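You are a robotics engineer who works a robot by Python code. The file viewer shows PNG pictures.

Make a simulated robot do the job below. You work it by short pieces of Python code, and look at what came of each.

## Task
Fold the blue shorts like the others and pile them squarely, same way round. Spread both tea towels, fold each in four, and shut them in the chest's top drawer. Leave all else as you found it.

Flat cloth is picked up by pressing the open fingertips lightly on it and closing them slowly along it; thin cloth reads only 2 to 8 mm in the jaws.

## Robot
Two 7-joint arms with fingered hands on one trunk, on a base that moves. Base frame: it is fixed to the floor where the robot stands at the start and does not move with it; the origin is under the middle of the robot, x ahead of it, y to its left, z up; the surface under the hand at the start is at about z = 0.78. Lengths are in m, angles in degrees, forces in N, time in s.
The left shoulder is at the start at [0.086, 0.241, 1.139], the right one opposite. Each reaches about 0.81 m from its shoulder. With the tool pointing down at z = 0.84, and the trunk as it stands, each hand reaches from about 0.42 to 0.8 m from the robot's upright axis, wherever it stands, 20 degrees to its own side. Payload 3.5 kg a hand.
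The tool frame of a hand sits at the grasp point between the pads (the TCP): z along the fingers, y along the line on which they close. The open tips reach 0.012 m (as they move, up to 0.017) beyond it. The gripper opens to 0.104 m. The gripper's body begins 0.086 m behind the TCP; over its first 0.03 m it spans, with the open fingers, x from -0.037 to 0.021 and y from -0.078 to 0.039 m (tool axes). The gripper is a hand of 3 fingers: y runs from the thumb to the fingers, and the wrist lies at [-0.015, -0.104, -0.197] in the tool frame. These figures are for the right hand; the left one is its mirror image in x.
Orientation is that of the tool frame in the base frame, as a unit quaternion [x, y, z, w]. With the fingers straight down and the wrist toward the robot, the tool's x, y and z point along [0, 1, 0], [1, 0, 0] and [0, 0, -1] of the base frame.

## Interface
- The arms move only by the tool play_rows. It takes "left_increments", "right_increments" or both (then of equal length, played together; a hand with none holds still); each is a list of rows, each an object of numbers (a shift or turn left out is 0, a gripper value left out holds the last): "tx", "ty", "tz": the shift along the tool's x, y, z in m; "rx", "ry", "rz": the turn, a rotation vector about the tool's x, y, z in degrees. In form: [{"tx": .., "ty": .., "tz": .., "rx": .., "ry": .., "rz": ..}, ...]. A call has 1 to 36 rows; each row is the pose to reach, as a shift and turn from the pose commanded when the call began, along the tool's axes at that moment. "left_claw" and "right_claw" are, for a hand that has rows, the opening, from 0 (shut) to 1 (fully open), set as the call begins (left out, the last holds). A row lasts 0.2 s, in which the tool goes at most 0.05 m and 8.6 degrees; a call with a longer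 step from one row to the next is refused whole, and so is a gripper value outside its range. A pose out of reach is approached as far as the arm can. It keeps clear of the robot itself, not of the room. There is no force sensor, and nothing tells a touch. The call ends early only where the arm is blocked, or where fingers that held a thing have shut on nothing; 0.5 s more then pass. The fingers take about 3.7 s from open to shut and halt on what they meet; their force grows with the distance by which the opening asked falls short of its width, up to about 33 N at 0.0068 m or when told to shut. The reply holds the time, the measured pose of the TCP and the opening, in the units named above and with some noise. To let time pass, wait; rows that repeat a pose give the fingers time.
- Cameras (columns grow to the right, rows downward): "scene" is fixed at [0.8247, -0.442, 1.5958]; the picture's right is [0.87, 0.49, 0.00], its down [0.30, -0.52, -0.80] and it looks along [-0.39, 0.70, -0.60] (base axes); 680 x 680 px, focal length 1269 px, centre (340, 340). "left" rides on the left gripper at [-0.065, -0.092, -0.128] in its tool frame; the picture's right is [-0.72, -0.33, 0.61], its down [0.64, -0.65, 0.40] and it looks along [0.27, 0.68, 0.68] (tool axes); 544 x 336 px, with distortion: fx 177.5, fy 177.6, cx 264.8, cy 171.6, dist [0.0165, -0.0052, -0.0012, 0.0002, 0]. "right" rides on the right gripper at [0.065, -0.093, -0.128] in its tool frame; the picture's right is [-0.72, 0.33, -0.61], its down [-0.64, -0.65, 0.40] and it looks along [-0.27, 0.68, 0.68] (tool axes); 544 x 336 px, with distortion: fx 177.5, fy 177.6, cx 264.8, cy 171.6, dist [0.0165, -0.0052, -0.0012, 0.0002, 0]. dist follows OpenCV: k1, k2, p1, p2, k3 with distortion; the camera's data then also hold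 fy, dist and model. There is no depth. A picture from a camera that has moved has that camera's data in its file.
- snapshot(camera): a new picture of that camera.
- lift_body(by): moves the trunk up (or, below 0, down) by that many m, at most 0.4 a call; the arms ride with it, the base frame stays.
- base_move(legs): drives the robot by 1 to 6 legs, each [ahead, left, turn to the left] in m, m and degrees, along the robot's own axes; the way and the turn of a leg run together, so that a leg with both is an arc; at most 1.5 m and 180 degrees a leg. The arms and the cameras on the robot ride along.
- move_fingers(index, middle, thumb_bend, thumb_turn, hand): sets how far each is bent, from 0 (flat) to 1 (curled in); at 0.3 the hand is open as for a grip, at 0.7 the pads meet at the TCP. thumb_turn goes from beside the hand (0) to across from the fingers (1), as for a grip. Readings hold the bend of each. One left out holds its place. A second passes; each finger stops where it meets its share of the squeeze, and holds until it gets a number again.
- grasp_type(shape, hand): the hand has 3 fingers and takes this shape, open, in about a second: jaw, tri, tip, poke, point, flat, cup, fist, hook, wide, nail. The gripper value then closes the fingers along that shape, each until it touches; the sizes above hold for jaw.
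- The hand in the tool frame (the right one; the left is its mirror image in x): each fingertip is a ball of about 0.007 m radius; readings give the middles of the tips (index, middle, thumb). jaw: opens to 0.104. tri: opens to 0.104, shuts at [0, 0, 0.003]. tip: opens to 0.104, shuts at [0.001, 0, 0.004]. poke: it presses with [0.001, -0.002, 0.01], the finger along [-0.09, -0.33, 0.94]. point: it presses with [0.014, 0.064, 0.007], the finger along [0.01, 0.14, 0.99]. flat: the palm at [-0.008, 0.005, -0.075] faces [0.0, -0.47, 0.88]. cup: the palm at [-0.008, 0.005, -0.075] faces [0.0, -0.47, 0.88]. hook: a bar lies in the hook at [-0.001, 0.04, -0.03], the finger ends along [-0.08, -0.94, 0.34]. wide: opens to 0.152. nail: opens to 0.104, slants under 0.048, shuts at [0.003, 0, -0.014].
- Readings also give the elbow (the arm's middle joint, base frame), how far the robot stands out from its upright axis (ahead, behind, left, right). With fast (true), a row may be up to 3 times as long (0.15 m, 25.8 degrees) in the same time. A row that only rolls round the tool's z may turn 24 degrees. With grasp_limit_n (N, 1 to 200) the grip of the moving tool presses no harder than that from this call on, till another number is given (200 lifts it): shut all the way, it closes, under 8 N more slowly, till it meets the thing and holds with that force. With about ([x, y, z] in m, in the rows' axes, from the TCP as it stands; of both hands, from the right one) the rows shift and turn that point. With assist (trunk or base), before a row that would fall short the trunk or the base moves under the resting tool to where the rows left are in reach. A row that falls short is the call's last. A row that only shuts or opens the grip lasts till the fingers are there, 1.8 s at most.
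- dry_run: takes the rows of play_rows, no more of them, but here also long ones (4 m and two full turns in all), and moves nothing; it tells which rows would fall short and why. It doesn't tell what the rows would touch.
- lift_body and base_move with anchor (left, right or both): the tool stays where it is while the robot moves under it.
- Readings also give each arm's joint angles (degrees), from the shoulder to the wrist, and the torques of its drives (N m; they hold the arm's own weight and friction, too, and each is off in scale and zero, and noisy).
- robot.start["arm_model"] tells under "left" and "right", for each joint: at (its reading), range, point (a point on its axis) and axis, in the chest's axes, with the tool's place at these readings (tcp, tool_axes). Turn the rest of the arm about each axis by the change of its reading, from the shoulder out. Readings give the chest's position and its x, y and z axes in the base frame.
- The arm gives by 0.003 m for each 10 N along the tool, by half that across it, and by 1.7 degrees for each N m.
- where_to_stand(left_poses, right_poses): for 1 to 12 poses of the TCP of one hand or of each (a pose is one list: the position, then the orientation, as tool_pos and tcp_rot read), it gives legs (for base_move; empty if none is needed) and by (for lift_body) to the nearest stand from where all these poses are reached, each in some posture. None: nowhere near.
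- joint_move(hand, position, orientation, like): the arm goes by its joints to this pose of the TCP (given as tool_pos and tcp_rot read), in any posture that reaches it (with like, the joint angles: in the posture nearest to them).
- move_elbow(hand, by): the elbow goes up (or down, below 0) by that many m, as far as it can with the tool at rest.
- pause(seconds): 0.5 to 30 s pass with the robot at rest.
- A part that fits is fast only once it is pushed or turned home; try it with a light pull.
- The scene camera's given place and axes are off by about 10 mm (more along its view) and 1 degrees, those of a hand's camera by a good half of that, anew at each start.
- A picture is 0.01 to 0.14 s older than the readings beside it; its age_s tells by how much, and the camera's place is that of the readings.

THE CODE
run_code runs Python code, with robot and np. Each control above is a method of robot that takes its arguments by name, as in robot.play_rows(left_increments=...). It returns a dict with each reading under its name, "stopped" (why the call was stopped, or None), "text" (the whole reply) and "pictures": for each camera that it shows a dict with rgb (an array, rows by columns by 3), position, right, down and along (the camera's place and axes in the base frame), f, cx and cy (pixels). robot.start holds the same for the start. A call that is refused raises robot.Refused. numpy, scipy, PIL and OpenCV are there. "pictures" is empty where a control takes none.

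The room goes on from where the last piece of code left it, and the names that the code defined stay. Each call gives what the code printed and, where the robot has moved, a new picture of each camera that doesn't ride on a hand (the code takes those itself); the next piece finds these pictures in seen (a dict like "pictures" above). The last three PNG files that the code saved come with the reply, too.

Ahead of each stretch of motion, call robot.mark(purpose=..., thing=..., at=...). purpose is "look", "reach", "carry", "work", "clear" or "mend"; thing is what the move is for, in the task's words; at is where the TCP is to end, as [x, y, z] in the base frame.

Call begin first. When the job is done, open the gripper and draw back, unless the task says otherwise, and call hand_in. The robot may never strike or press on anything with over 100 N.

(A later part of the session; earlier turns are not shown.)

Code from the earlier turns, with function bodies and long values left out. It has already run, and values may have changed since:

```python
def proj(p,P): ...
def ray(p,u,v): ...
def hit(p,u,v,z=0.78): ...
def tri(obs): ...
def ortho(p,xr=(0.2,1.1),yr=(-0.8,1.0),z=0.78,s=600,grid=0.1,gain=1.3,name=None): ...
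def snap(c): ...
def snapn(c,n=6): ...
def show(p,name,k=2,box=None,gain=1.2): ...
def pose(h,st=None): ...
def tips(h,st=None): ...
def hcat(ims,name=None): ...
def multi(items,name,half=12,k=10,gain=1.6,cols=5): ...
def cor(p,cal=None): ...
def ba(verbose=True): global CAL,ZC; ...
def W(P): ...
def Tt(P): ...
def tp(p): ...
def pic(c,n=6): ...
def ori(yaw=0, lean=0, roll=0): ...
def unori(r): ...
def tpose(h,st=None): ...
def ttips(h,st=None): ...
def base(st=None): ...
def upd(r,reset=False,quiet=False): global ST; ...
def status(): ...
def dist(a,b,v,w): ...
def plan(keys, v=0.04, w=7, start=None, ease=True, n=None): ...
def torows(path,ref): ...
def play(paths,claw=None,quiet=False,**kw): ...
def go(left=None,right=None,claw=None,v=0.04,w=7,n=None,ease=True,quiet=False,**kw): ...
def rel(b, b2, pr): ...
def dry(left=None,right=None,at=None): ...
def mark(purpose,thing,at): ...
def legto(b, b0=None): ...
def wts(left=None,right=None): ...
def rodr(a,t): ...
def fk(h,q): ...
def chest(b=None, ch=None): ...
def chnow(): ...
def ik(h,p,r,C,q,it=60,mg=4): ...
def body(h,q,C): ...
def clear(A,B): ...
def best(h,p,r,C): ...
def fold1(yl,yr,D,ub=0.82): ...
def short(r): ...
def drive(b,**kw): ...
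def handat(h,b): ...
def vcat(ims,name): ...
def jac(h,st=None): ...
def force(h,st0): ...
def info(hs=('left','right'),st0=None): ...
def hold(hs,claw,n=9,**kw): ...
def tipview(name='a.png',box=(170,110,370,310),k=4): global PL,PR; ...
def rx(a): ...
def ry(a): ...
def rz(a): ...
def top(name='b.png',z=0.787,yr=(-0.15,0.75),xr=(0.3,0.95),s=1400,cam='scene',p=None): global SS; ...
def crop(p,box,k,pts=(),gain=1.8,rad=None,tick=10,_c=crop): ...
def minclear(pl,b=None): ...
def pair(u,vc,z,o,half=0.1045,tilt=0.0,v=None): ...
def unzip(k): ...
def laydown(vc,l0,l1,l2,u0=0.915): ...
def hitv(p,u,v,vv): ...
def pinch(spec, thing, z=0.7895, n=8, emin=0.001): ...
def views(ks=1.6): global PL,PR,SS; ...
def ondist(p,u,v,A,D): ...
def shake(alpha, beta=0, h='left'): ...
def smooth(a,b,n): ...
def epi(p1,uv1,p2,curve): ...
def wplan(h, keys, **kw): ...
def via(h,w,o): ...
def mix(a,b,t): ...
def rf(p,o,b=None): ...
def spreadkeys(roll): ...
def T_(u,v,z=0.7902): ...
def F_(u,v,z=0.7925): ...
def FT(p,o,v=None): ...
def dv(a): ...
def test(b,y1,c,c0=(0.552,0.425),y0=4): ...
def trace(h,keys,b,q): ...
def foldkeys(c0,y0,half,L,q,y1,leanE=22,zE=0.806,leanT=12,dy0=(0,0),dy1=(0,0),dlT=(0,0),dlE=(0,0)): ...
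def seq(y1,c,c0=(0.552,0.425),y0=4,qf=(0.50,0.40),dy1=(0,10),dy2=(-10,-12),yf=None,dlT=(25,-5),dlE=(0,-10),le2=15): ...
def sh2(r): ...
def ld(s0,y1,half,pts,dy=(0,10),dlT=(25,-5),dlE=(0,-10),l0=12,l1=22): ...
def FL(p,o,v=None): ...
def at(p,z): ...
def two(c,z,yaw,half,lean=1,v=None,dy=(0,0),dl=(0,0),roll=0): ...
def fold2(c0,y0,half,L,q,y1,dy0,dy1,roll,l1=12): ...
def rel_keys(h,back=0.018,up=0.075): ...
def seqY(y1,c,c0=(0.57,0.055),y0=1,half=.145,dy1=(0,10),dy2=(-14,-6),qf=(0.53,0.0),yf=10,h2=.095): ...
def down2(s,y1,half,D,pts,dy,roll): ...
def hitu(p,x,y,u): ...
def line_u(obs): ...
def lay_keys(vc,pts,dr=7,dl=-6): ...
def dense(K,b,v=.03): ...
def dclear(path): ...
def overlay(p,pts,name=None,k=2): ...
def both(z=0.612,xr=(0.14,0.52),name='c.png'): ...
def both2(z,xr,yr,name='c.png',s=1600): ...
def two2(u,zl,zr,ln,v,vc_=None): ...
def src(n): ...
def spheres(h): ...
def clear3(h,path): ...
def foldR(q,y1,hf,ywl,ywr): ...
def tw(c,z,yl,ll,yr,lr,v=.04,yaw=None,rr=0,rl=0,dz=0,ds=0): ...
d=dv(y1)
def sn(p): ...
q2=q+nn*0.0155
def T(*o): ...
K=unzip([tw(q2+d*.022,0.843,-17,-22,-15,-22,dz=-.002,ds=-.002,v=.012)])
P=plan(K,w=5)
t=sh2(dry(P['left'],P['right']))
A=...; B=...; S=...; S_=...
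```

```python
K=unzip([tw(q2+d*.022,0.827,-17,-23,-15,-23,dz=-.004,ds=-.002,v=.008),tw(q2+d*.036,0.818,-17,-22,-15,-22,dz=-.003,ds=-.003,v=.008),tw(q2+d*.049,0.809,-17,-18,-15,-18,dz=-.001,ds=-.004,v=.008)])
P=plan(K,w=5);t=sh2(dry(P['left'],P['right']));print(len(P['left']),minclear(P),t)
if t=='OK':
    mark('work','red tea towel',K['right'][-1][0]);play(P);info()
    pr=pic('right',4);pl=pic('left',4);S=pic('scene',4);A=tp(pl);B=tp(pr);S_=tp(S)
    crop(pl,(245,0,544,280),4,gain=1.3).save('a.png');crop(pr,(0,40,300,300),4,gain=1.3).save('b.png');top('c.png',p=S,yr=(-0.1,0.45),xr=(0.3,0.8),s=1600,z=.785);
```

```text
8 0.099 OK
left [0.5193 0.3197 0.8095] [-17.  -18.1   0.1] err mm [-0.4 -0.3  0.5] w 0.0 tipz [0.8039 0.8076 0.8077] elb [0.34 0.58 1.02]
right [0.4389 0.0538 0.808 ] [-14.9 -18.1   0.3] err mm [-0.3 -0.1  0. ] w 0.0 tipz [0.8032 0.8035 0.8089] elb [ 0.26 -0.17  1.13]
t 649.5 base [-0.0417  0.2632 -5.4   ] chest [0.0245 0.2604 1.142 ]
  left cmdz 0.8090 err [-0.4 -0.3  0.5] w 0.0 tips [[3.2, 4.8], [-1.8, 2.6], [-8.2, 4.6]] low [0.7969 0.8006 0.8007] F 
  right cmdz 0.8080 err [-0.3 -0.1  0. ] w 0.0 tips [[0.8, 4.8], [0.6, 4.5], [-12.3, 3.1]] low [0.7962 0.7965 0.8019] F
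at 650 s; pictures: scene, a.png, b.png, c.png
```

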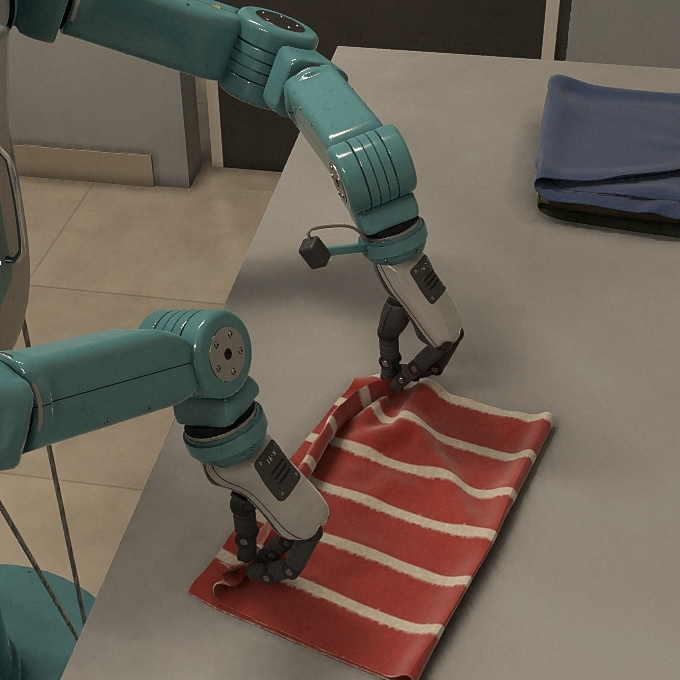

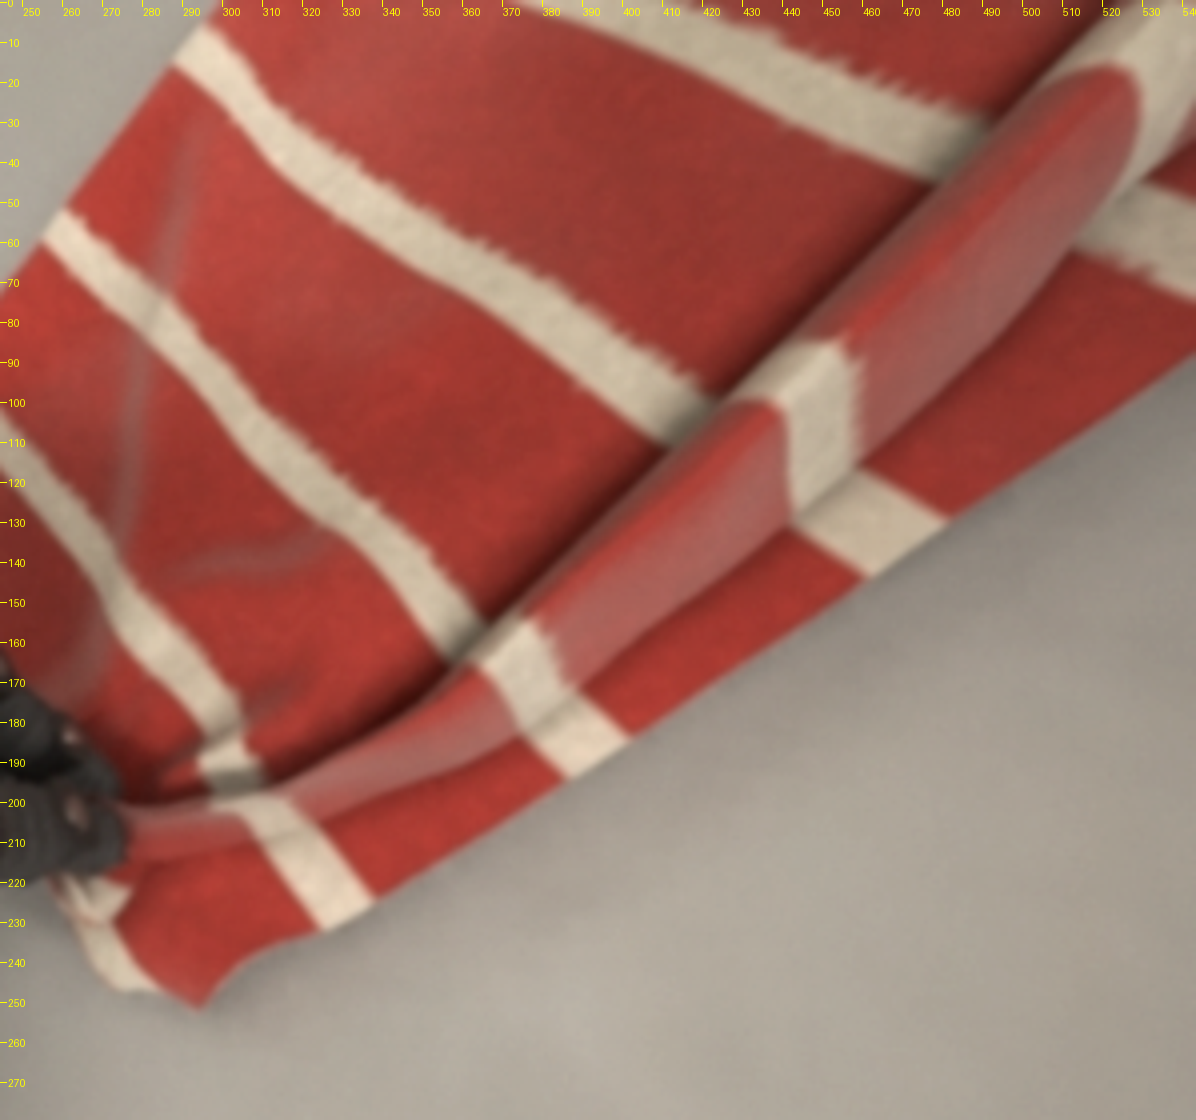

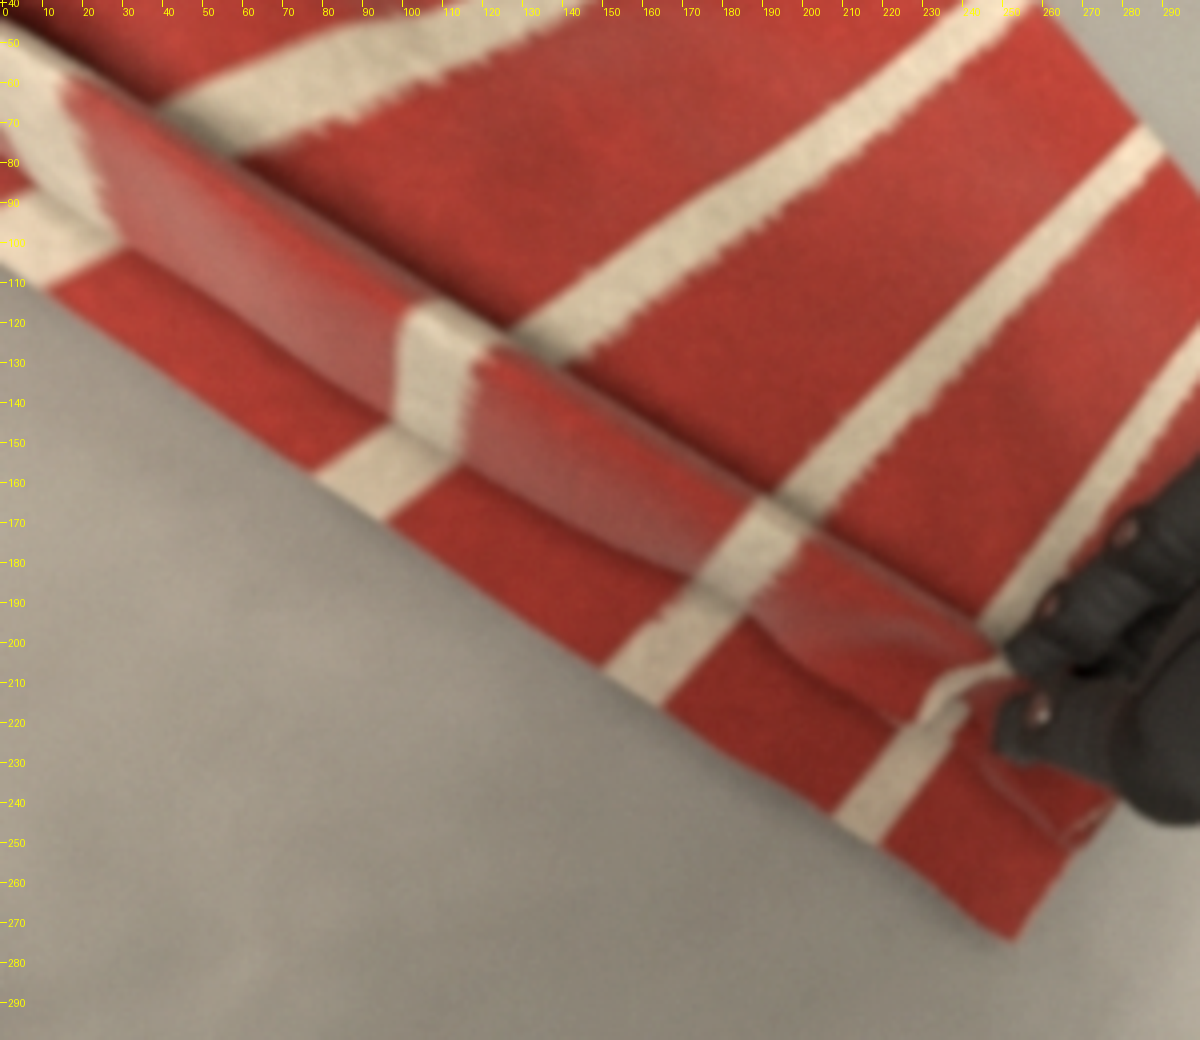

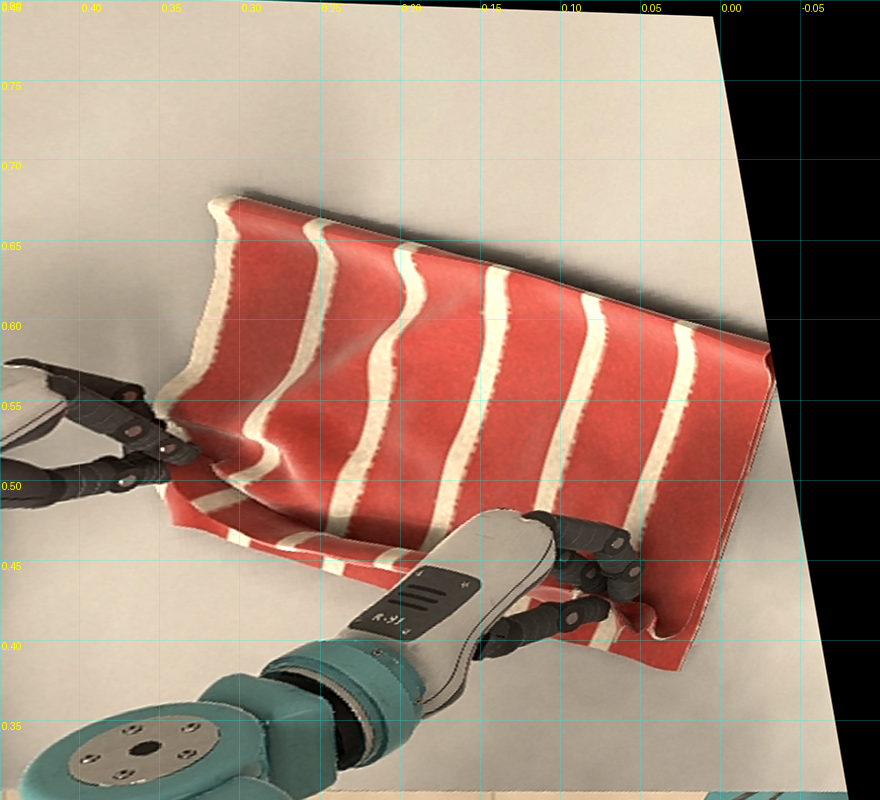

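```python
K=unzip([tw(q2+d*.06,0.87,-17,-16,-15,-16,v=.03),tw(q2+d*.14,0.96,-17,0,-15,-2,dz=.002),tw(q2+d*.245,0.985,-17,14,-15,8,dz=.004,v=.035),tw(q2+d*.185,0.942,-17,2,-15,0,dz=.003,v=.03),tw(q2+d*.125,0.895,-17,-16,-15,-16,dz=.0,v=.03),tw(q2+d*.078,0.862,-17,-33,-15,-33,dz=-.002,ds=-.002,v=.025)])
P=plan(K,w=7);t=sh2(dry(P['left'],P['right']));print(len(P['left']),minclear(P),t)
print(sh2(dry(*[[x] for x in tw(q2+d*.05,0.825,-17,-38,-15,-38)])))
if t=='OK':
    mark('mend','red tea towel',K['right'][-1][0]);play(P);info()
    pr=pic('right',4);pl=pic('left',4);S=pic('scene',4);A=tp(pl);B=tp(pr);S_=tp(S)
    crop(pl,(245,0,544,280),4,gain=1.3).save('a.png');crop(pr,(0,40,300,300),4,gain=1.3).save('b.png');top('c.png',p=S,yr=(-0.1,0.45),xr=(0.3,0.8),s=1600,z=.785);
```

```text
18 0.098 OK
OK
left [0.5472 0.312  0.8618] [-17.  -32.9  -0.1] err mm [-0.3  0.  -0.2] w 0.0 tipz [0.856  0.8606 0.8625] elb [0.36 0.51 1.07]
right [0.4684 0.0451 0.8606] [-15.  -33.    0.3] err mm [-0.6 -0.2  0.6] w 0.0 tipz [0.8562 0.856  0.8642] elb [ 0.27 -0.15  1.14]
t 654.1 base [-0.0417  0.2632 -5.4   ] chest [0.0243 0.2606 1.1423]
  left cmdz 0.8620 err [-0.3  0.  -0.2] w 0.0 tips [[3.2, 4.8], [-1.8, 2.6], [-6.9, 3.6]] low [0.849  0.8536 0.8555] F 
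  right cmdz 0.8600 err [-0.6 -0.2  0.6] w 0.0 tips [[0.8, 4.8], [0.4, 5.1], [-11.4, 3.1]] low [0.8492 0.849  0.8572] F
at 654 s; pictures: scene, a.png, b.png, c.png
```

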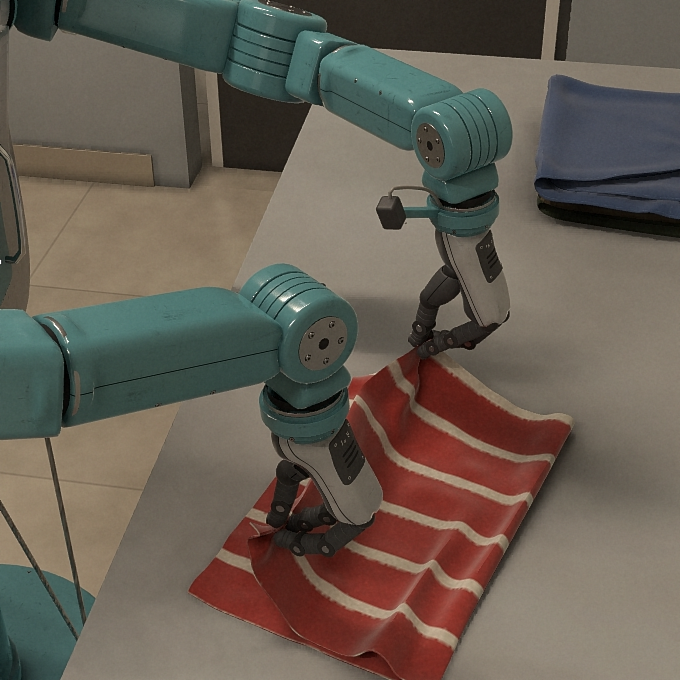

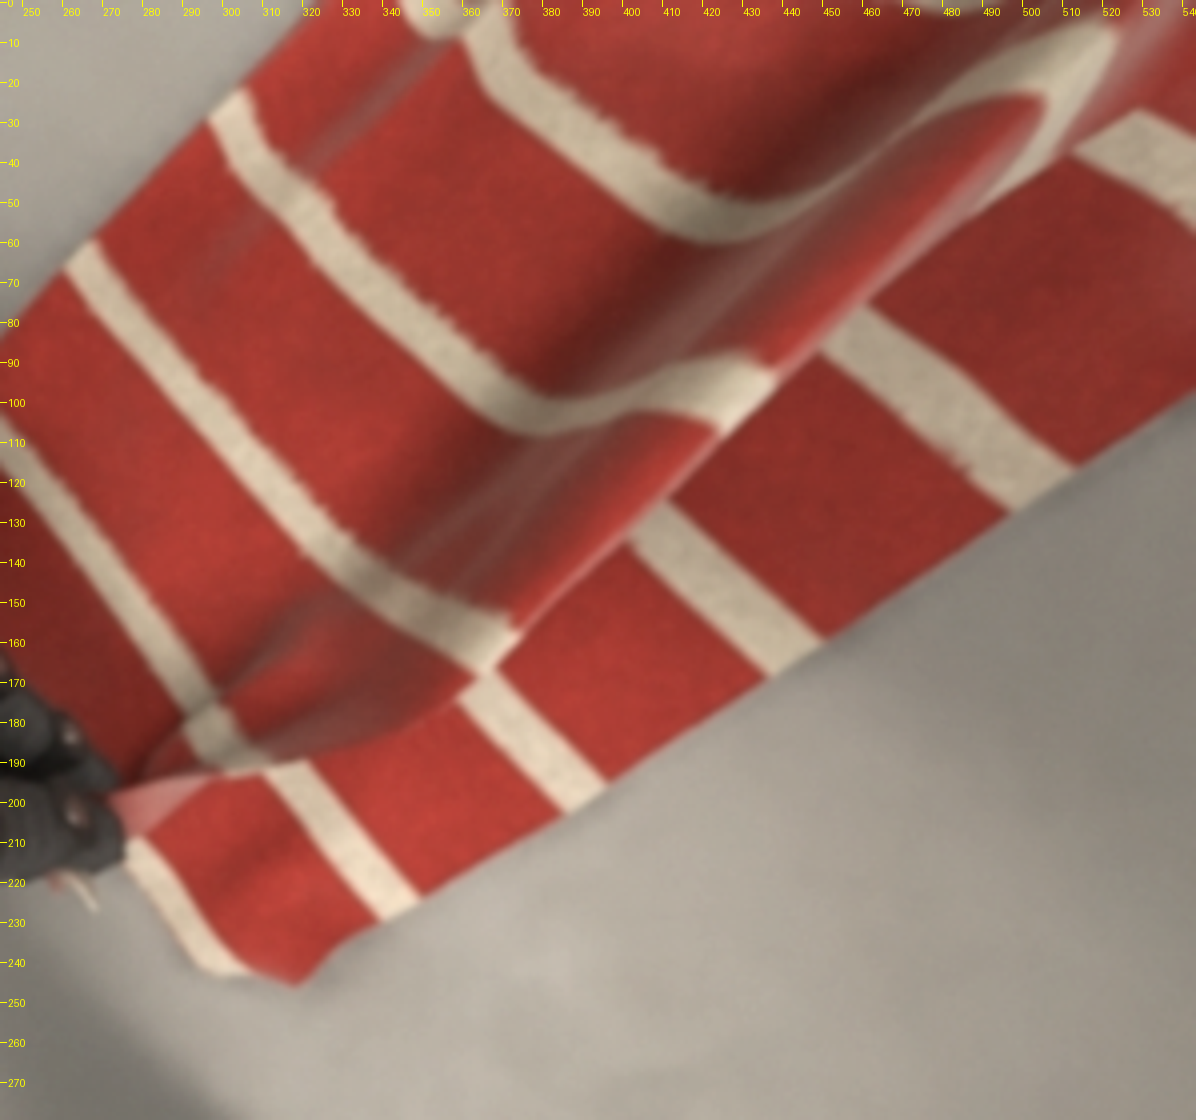

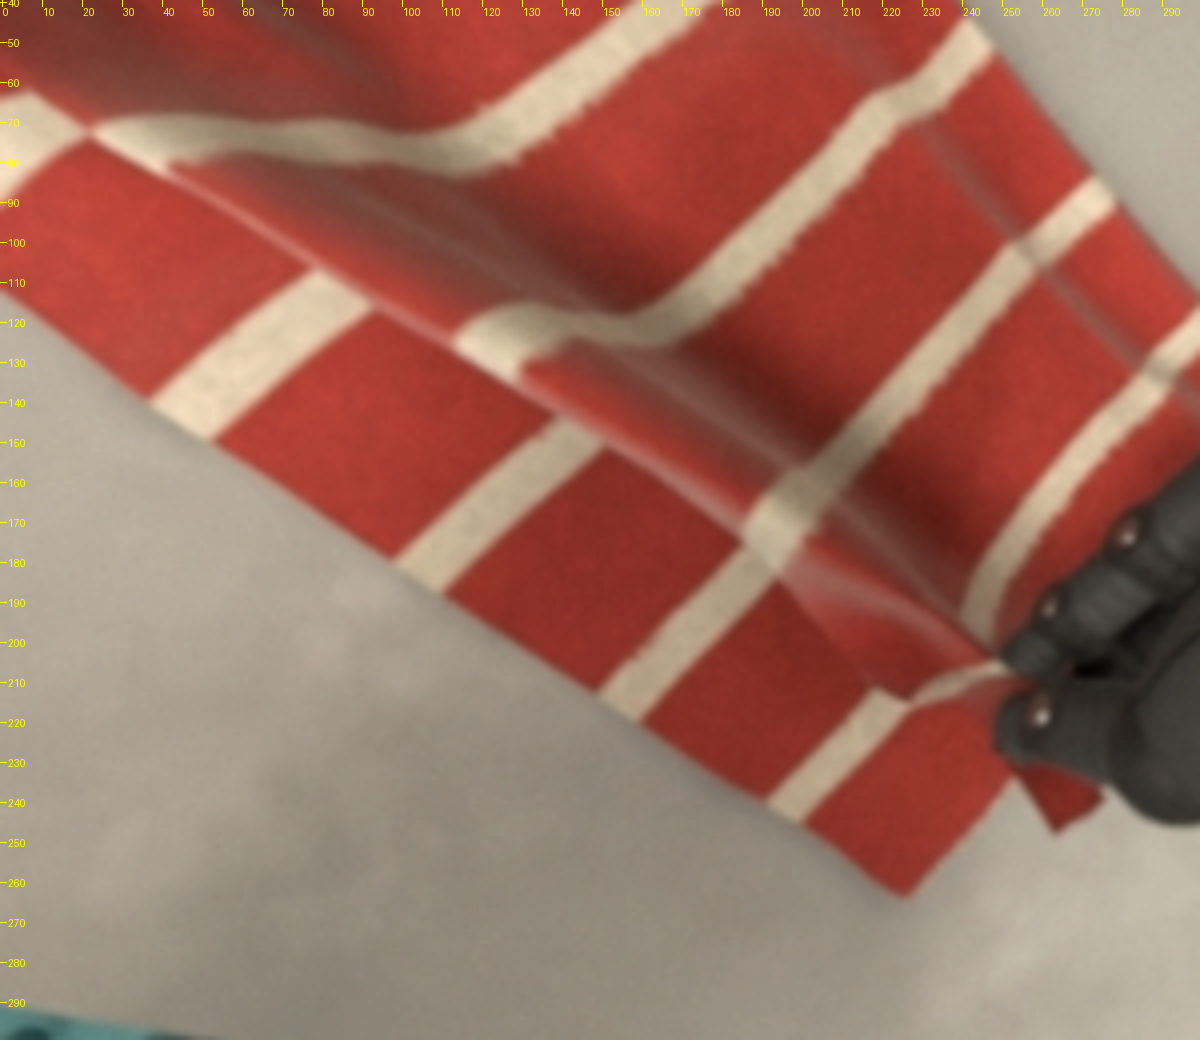

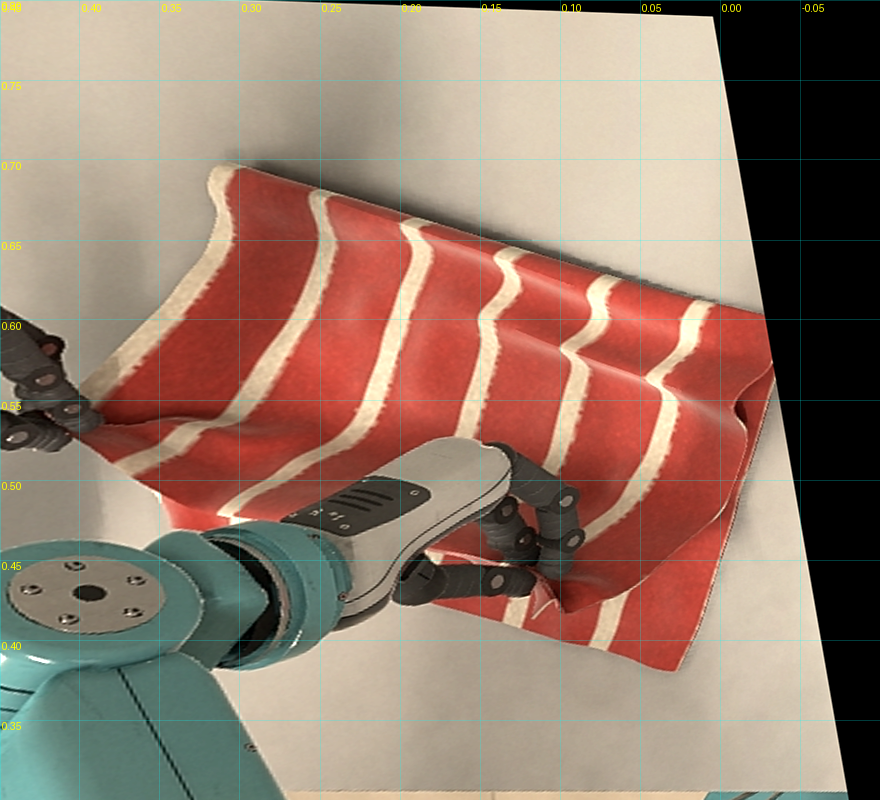

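```python
K=unzip([tw(q2+d*.056,0.846,-17,-40,-15,-40,dz=-.003,ds=-.006,v=.014),tw(q2+d*.045,0.828,-17,-44,-15,-44,dz=-.004,ds=-.008,v=.01)])
P=plan(K,w=5);t=sh2(dry(P['left'],P['right']));print(len(P['left']),minclear(P),t)
if t=='OK':
    mark('work','red tea towel',K['right'][-1][0]);play(P);info()
    pr=pic('right',4);pl=pic('left',4);S=pic('scene',4);A=tp(pl);B=tp(pr);S_=tp(S)
    crop(pl,(245,0,544,280),4,gain=1.3).save('a.png');crop(pr,(0,40,300,300),4,gain=1.3).save('b.png');top('c.png',p=S,yr=(-0.1,0.45),xr=(0.3,0.8),s=1600,z=.785);
```

```text
7 0.098 OK
left [0.516  0.3215 0.8275] [-16.7 -44.    0.1] err mm [ 0.2  0.4 -0.5] w 0.0 tipz [0.8218 0.8269 0.8297] elb [0.36 0.49 1.05]
right [0.4314 0.056  0.8238] [-15.  -43.6  -0. ] err mm [-0.1 -0.1 -0.2] w 0.0 tipz [0.8198 0.8198 0.8294] elb [ 0.28 -0.14  1.12]
t 656.0 base [-0.0417  0.2632 -5.4   ] chest [0.0244 0.2605 1.1423]
  left cmdz 0.8280 err [ 0.2  0.4 -0.5] w 0.0 tips [[3.2, 4.8], [-1.8, 2.6], [-6.9, 3.6]] low [0.8148 0.8199 0.8227] F 
  right cmdz 0.8240 err [-0.1 -0.1 -0.2] w 0.0 tips [[0.8, 4.8], [0.4, 5.1], [-11.4, 3.1]] low [0.8128 0.8128 0.8224] F
at 656 s; pictures: scene, a.png, b.png, c.png
```

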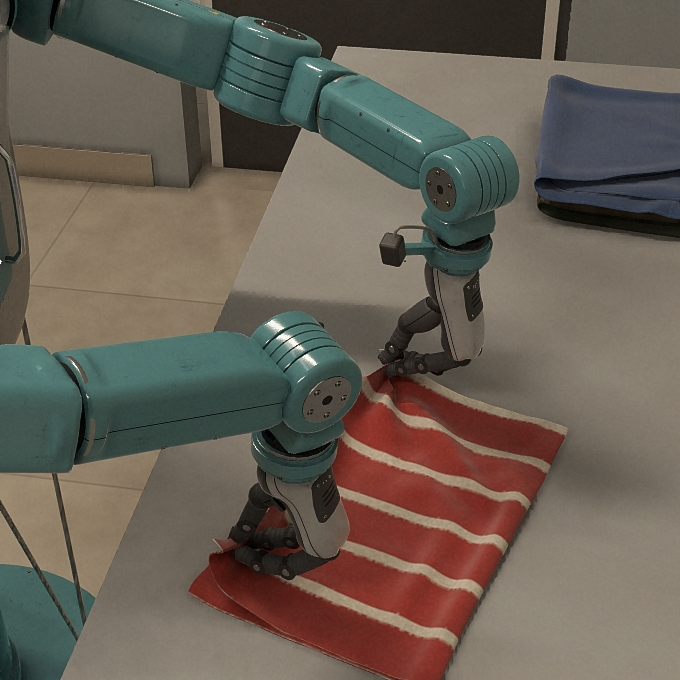

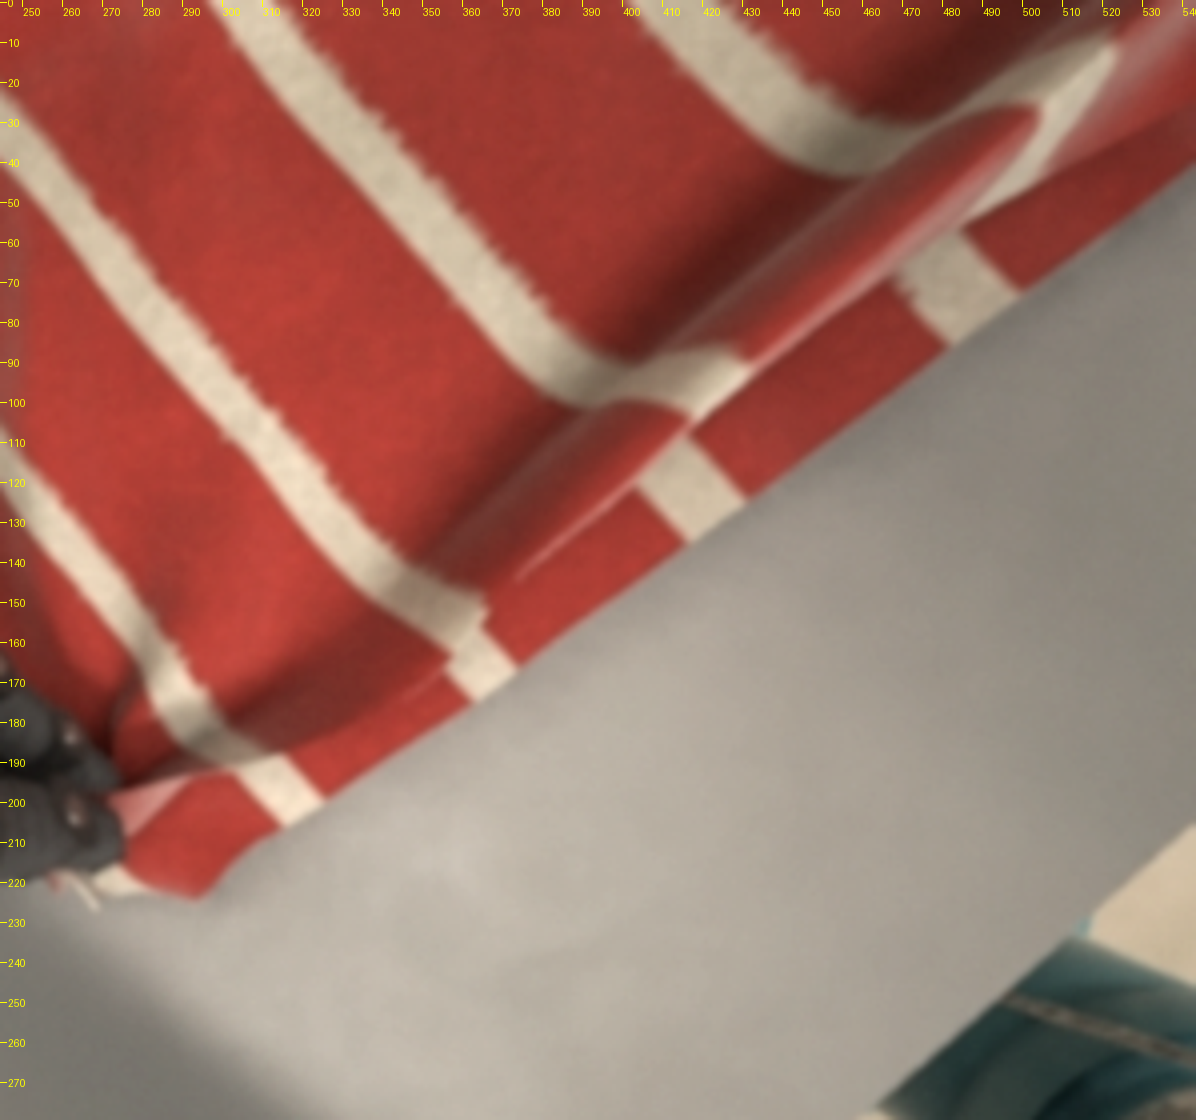

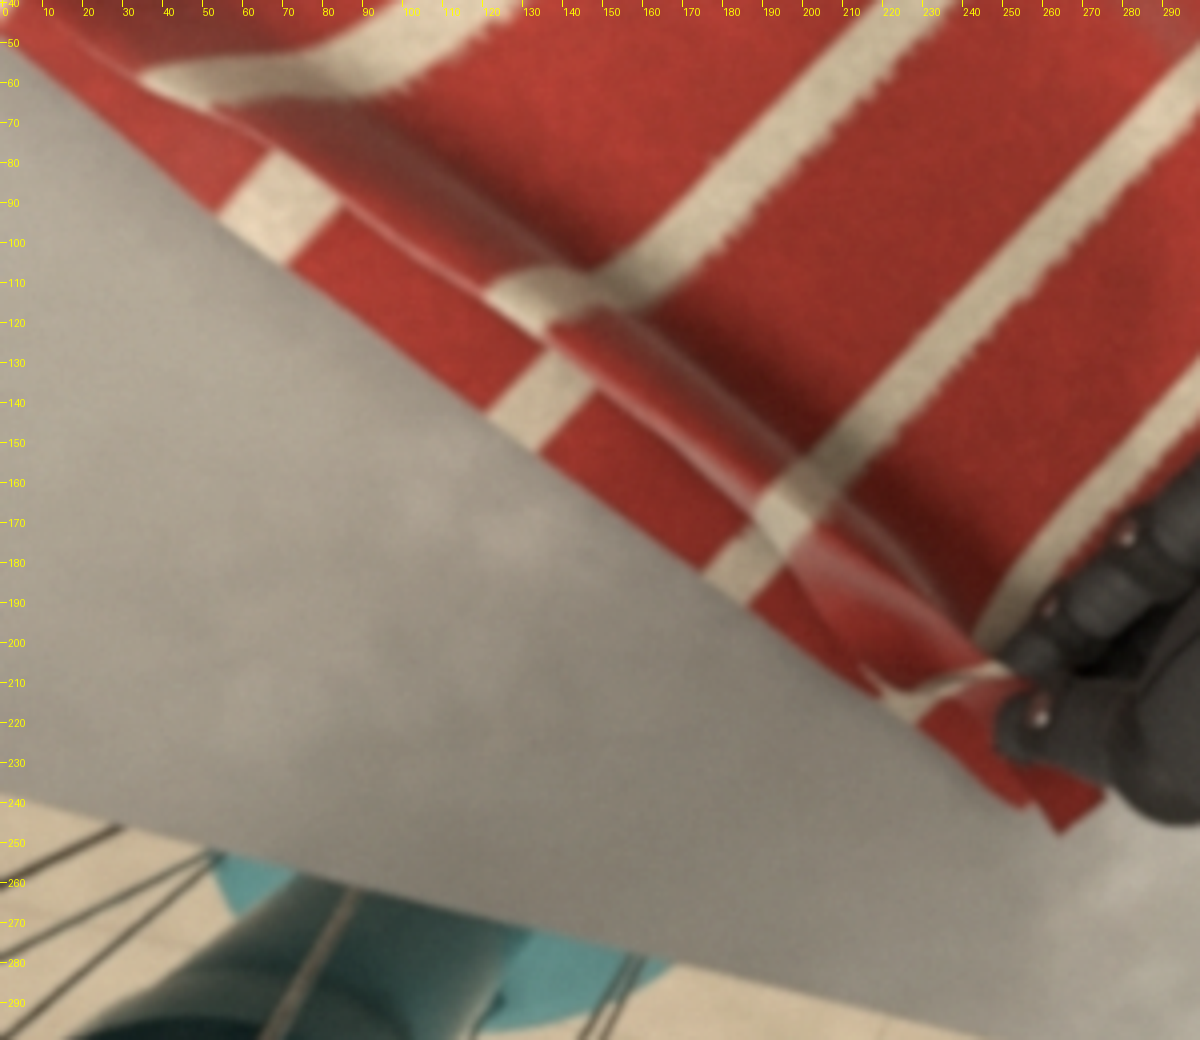

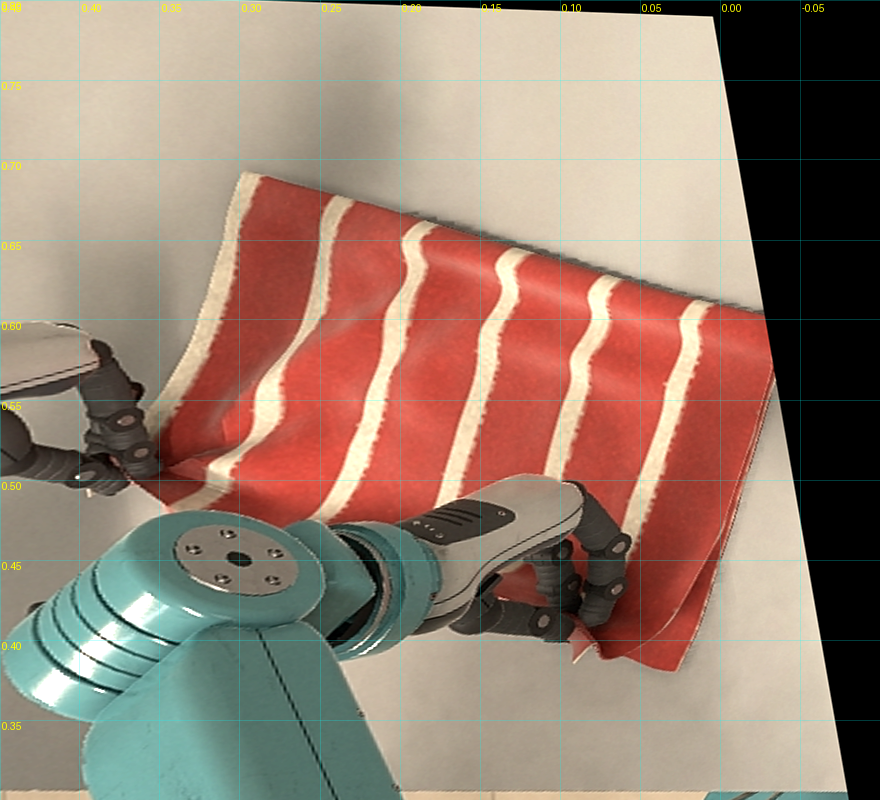

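```python
K=unzip([tw(q2+d*.049,0.826,-17,-44,-15,-44,dz=-.003,ds=-.007,v=.002),tw(q2+d*.056,0.838,-17,-42,-15,-42,dz=-.002,ds=-.006,v=.006),tw(q2+d*.07,0.885,-14,-25,-10,-25,v=.025)])
P=plan(K,w=6);t=sh2(dry(P['left'],P['right']));print(len(P['left']),minclear(P),t)
if t=='OK':
    mark('clear','red tea towel',K['right'][-1][0]);play(P,claw={'left':.42,'right':.42});info()
    pr=pic('right',4);pl=pic('left',4);S=pic('scene',4);A=tp(pl);B=tp(pr);S_=tp(S)
    overlay(pl,[],'a.png');overlay(pr,[],'b.png');top('c.png',p=S,yr=(-0.1,0.45),xr=(0.3,0.8),s=1600,z=.785);
```

```text
10 0.097 OK
left [0.5402 0.3144 0.8852] [-14.3 -24.8   0.1] err mm [0.3 0.2 0.2] w 0.0437 tipz [0.8698 0.8694 0.8948] elb [0.36 0.55 1.07]
right [0.4624 0.0466 0.885 ] [-10.2 -25.    0.1] err mm [-0.9 -0.4 -0. ] w 0.044 tipz [0.8694 0.8689 0.895 ] elb [ 0.26 -0.17  1.16]
t 659.5 base [-0.0417  0.2632 -5.4   ] chest [0.0245 0.2604 1.1422]
  left cmdz 0.8850 err [0.3 0.2 0.2] w 0.0437 tips [[28.6, 3.7], [29.4, 3.8], [-29.9, 3.3]] low [0.8628 0.8624 0.8878] F 
  right cmdz 0.8850 err [-0.9 -0.4 -0. ] w 0.044 tips [[28.5, 4.0], [29.2, 4.1], [-30.0, 2.9]] low [0.8624 0.8619 0.888 ] F
at 659 s; pictures: scene, a.png, b.png, c.png
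```

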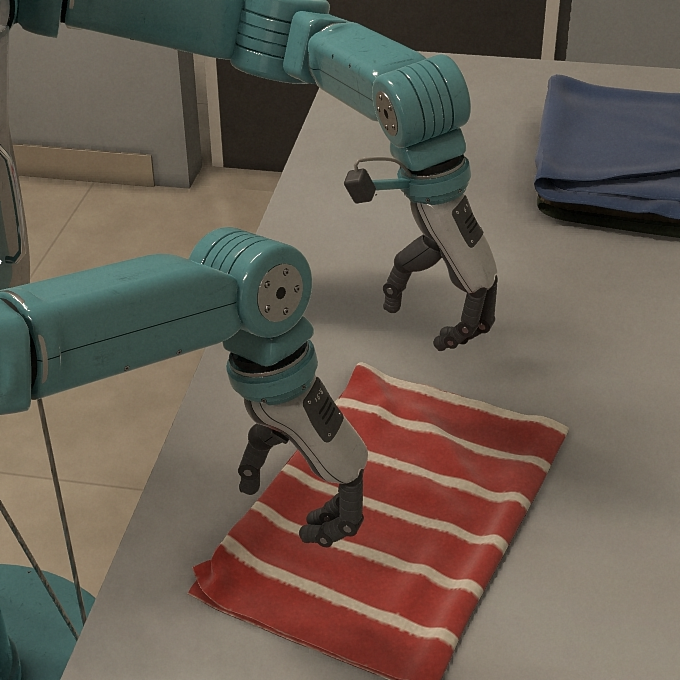

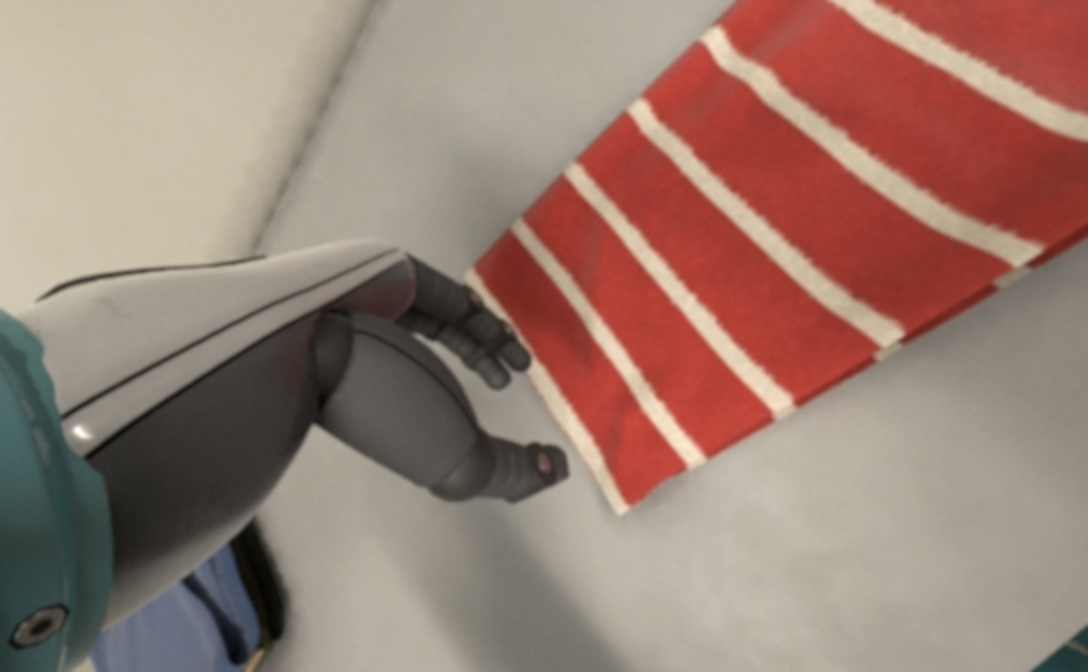

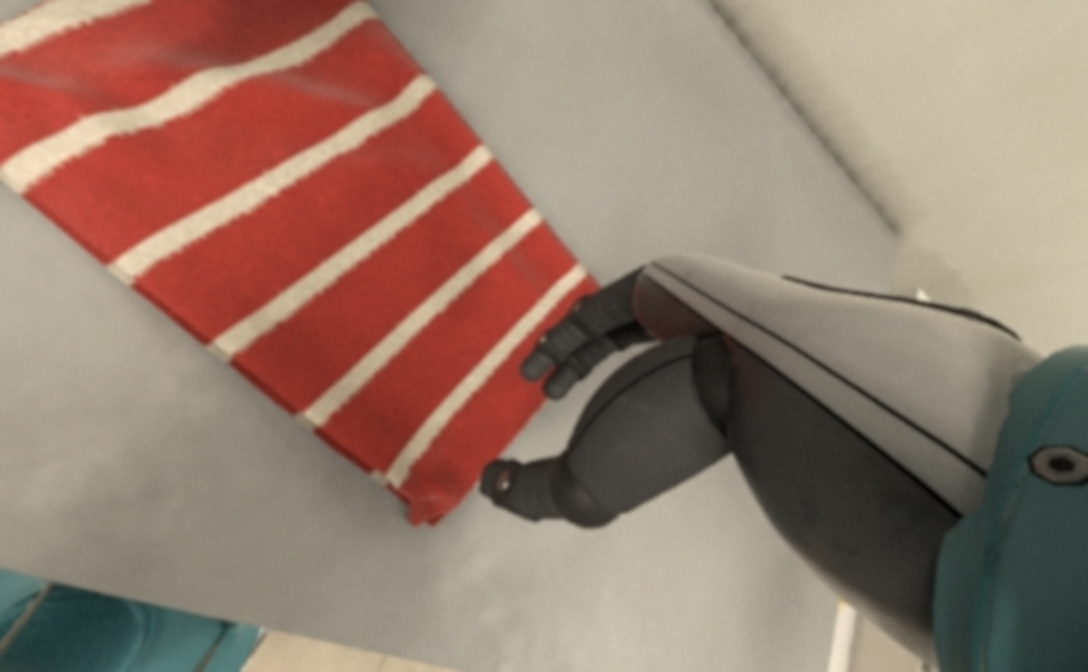

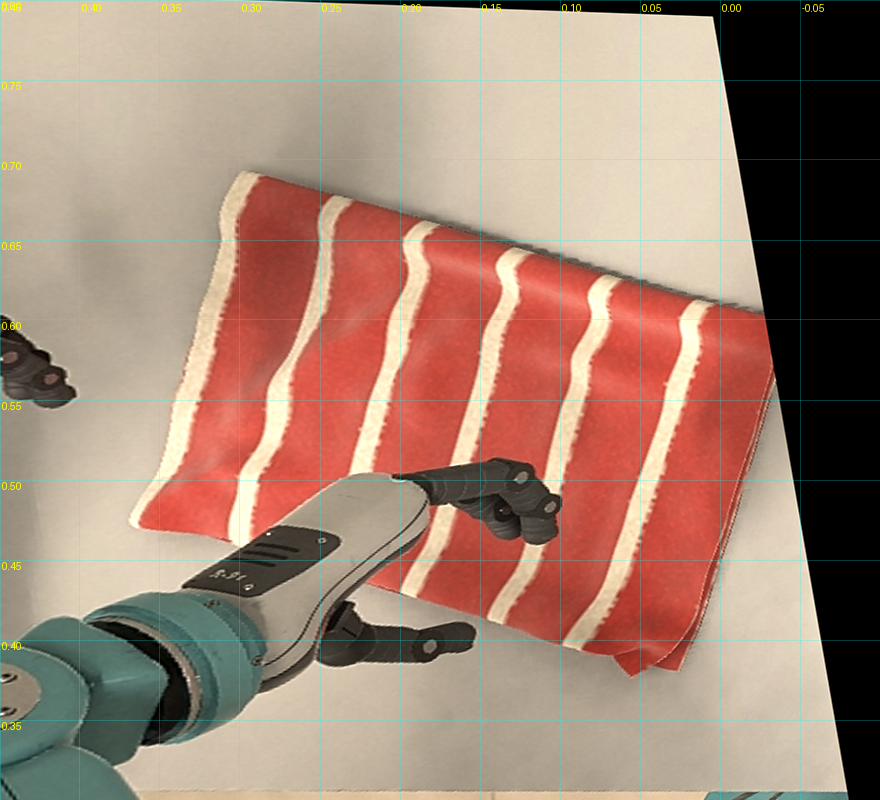

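```python
S=pic('scene',10);pr=pic('right',8);pl=pic('left',8);A=tp(pl);B=tp(pr);S_=tp(S)
crop(S,(175,490,295,630),8,gain=1.7).save('a.png');crop(pr,(90,160,250,280),7,gain=1.3).save('b.png');crop(pl,(290,110,544,270),5,gain=1.3).save('c.png')
```

```text
at 659 s; pictures: a.png, b.png, c.png
```

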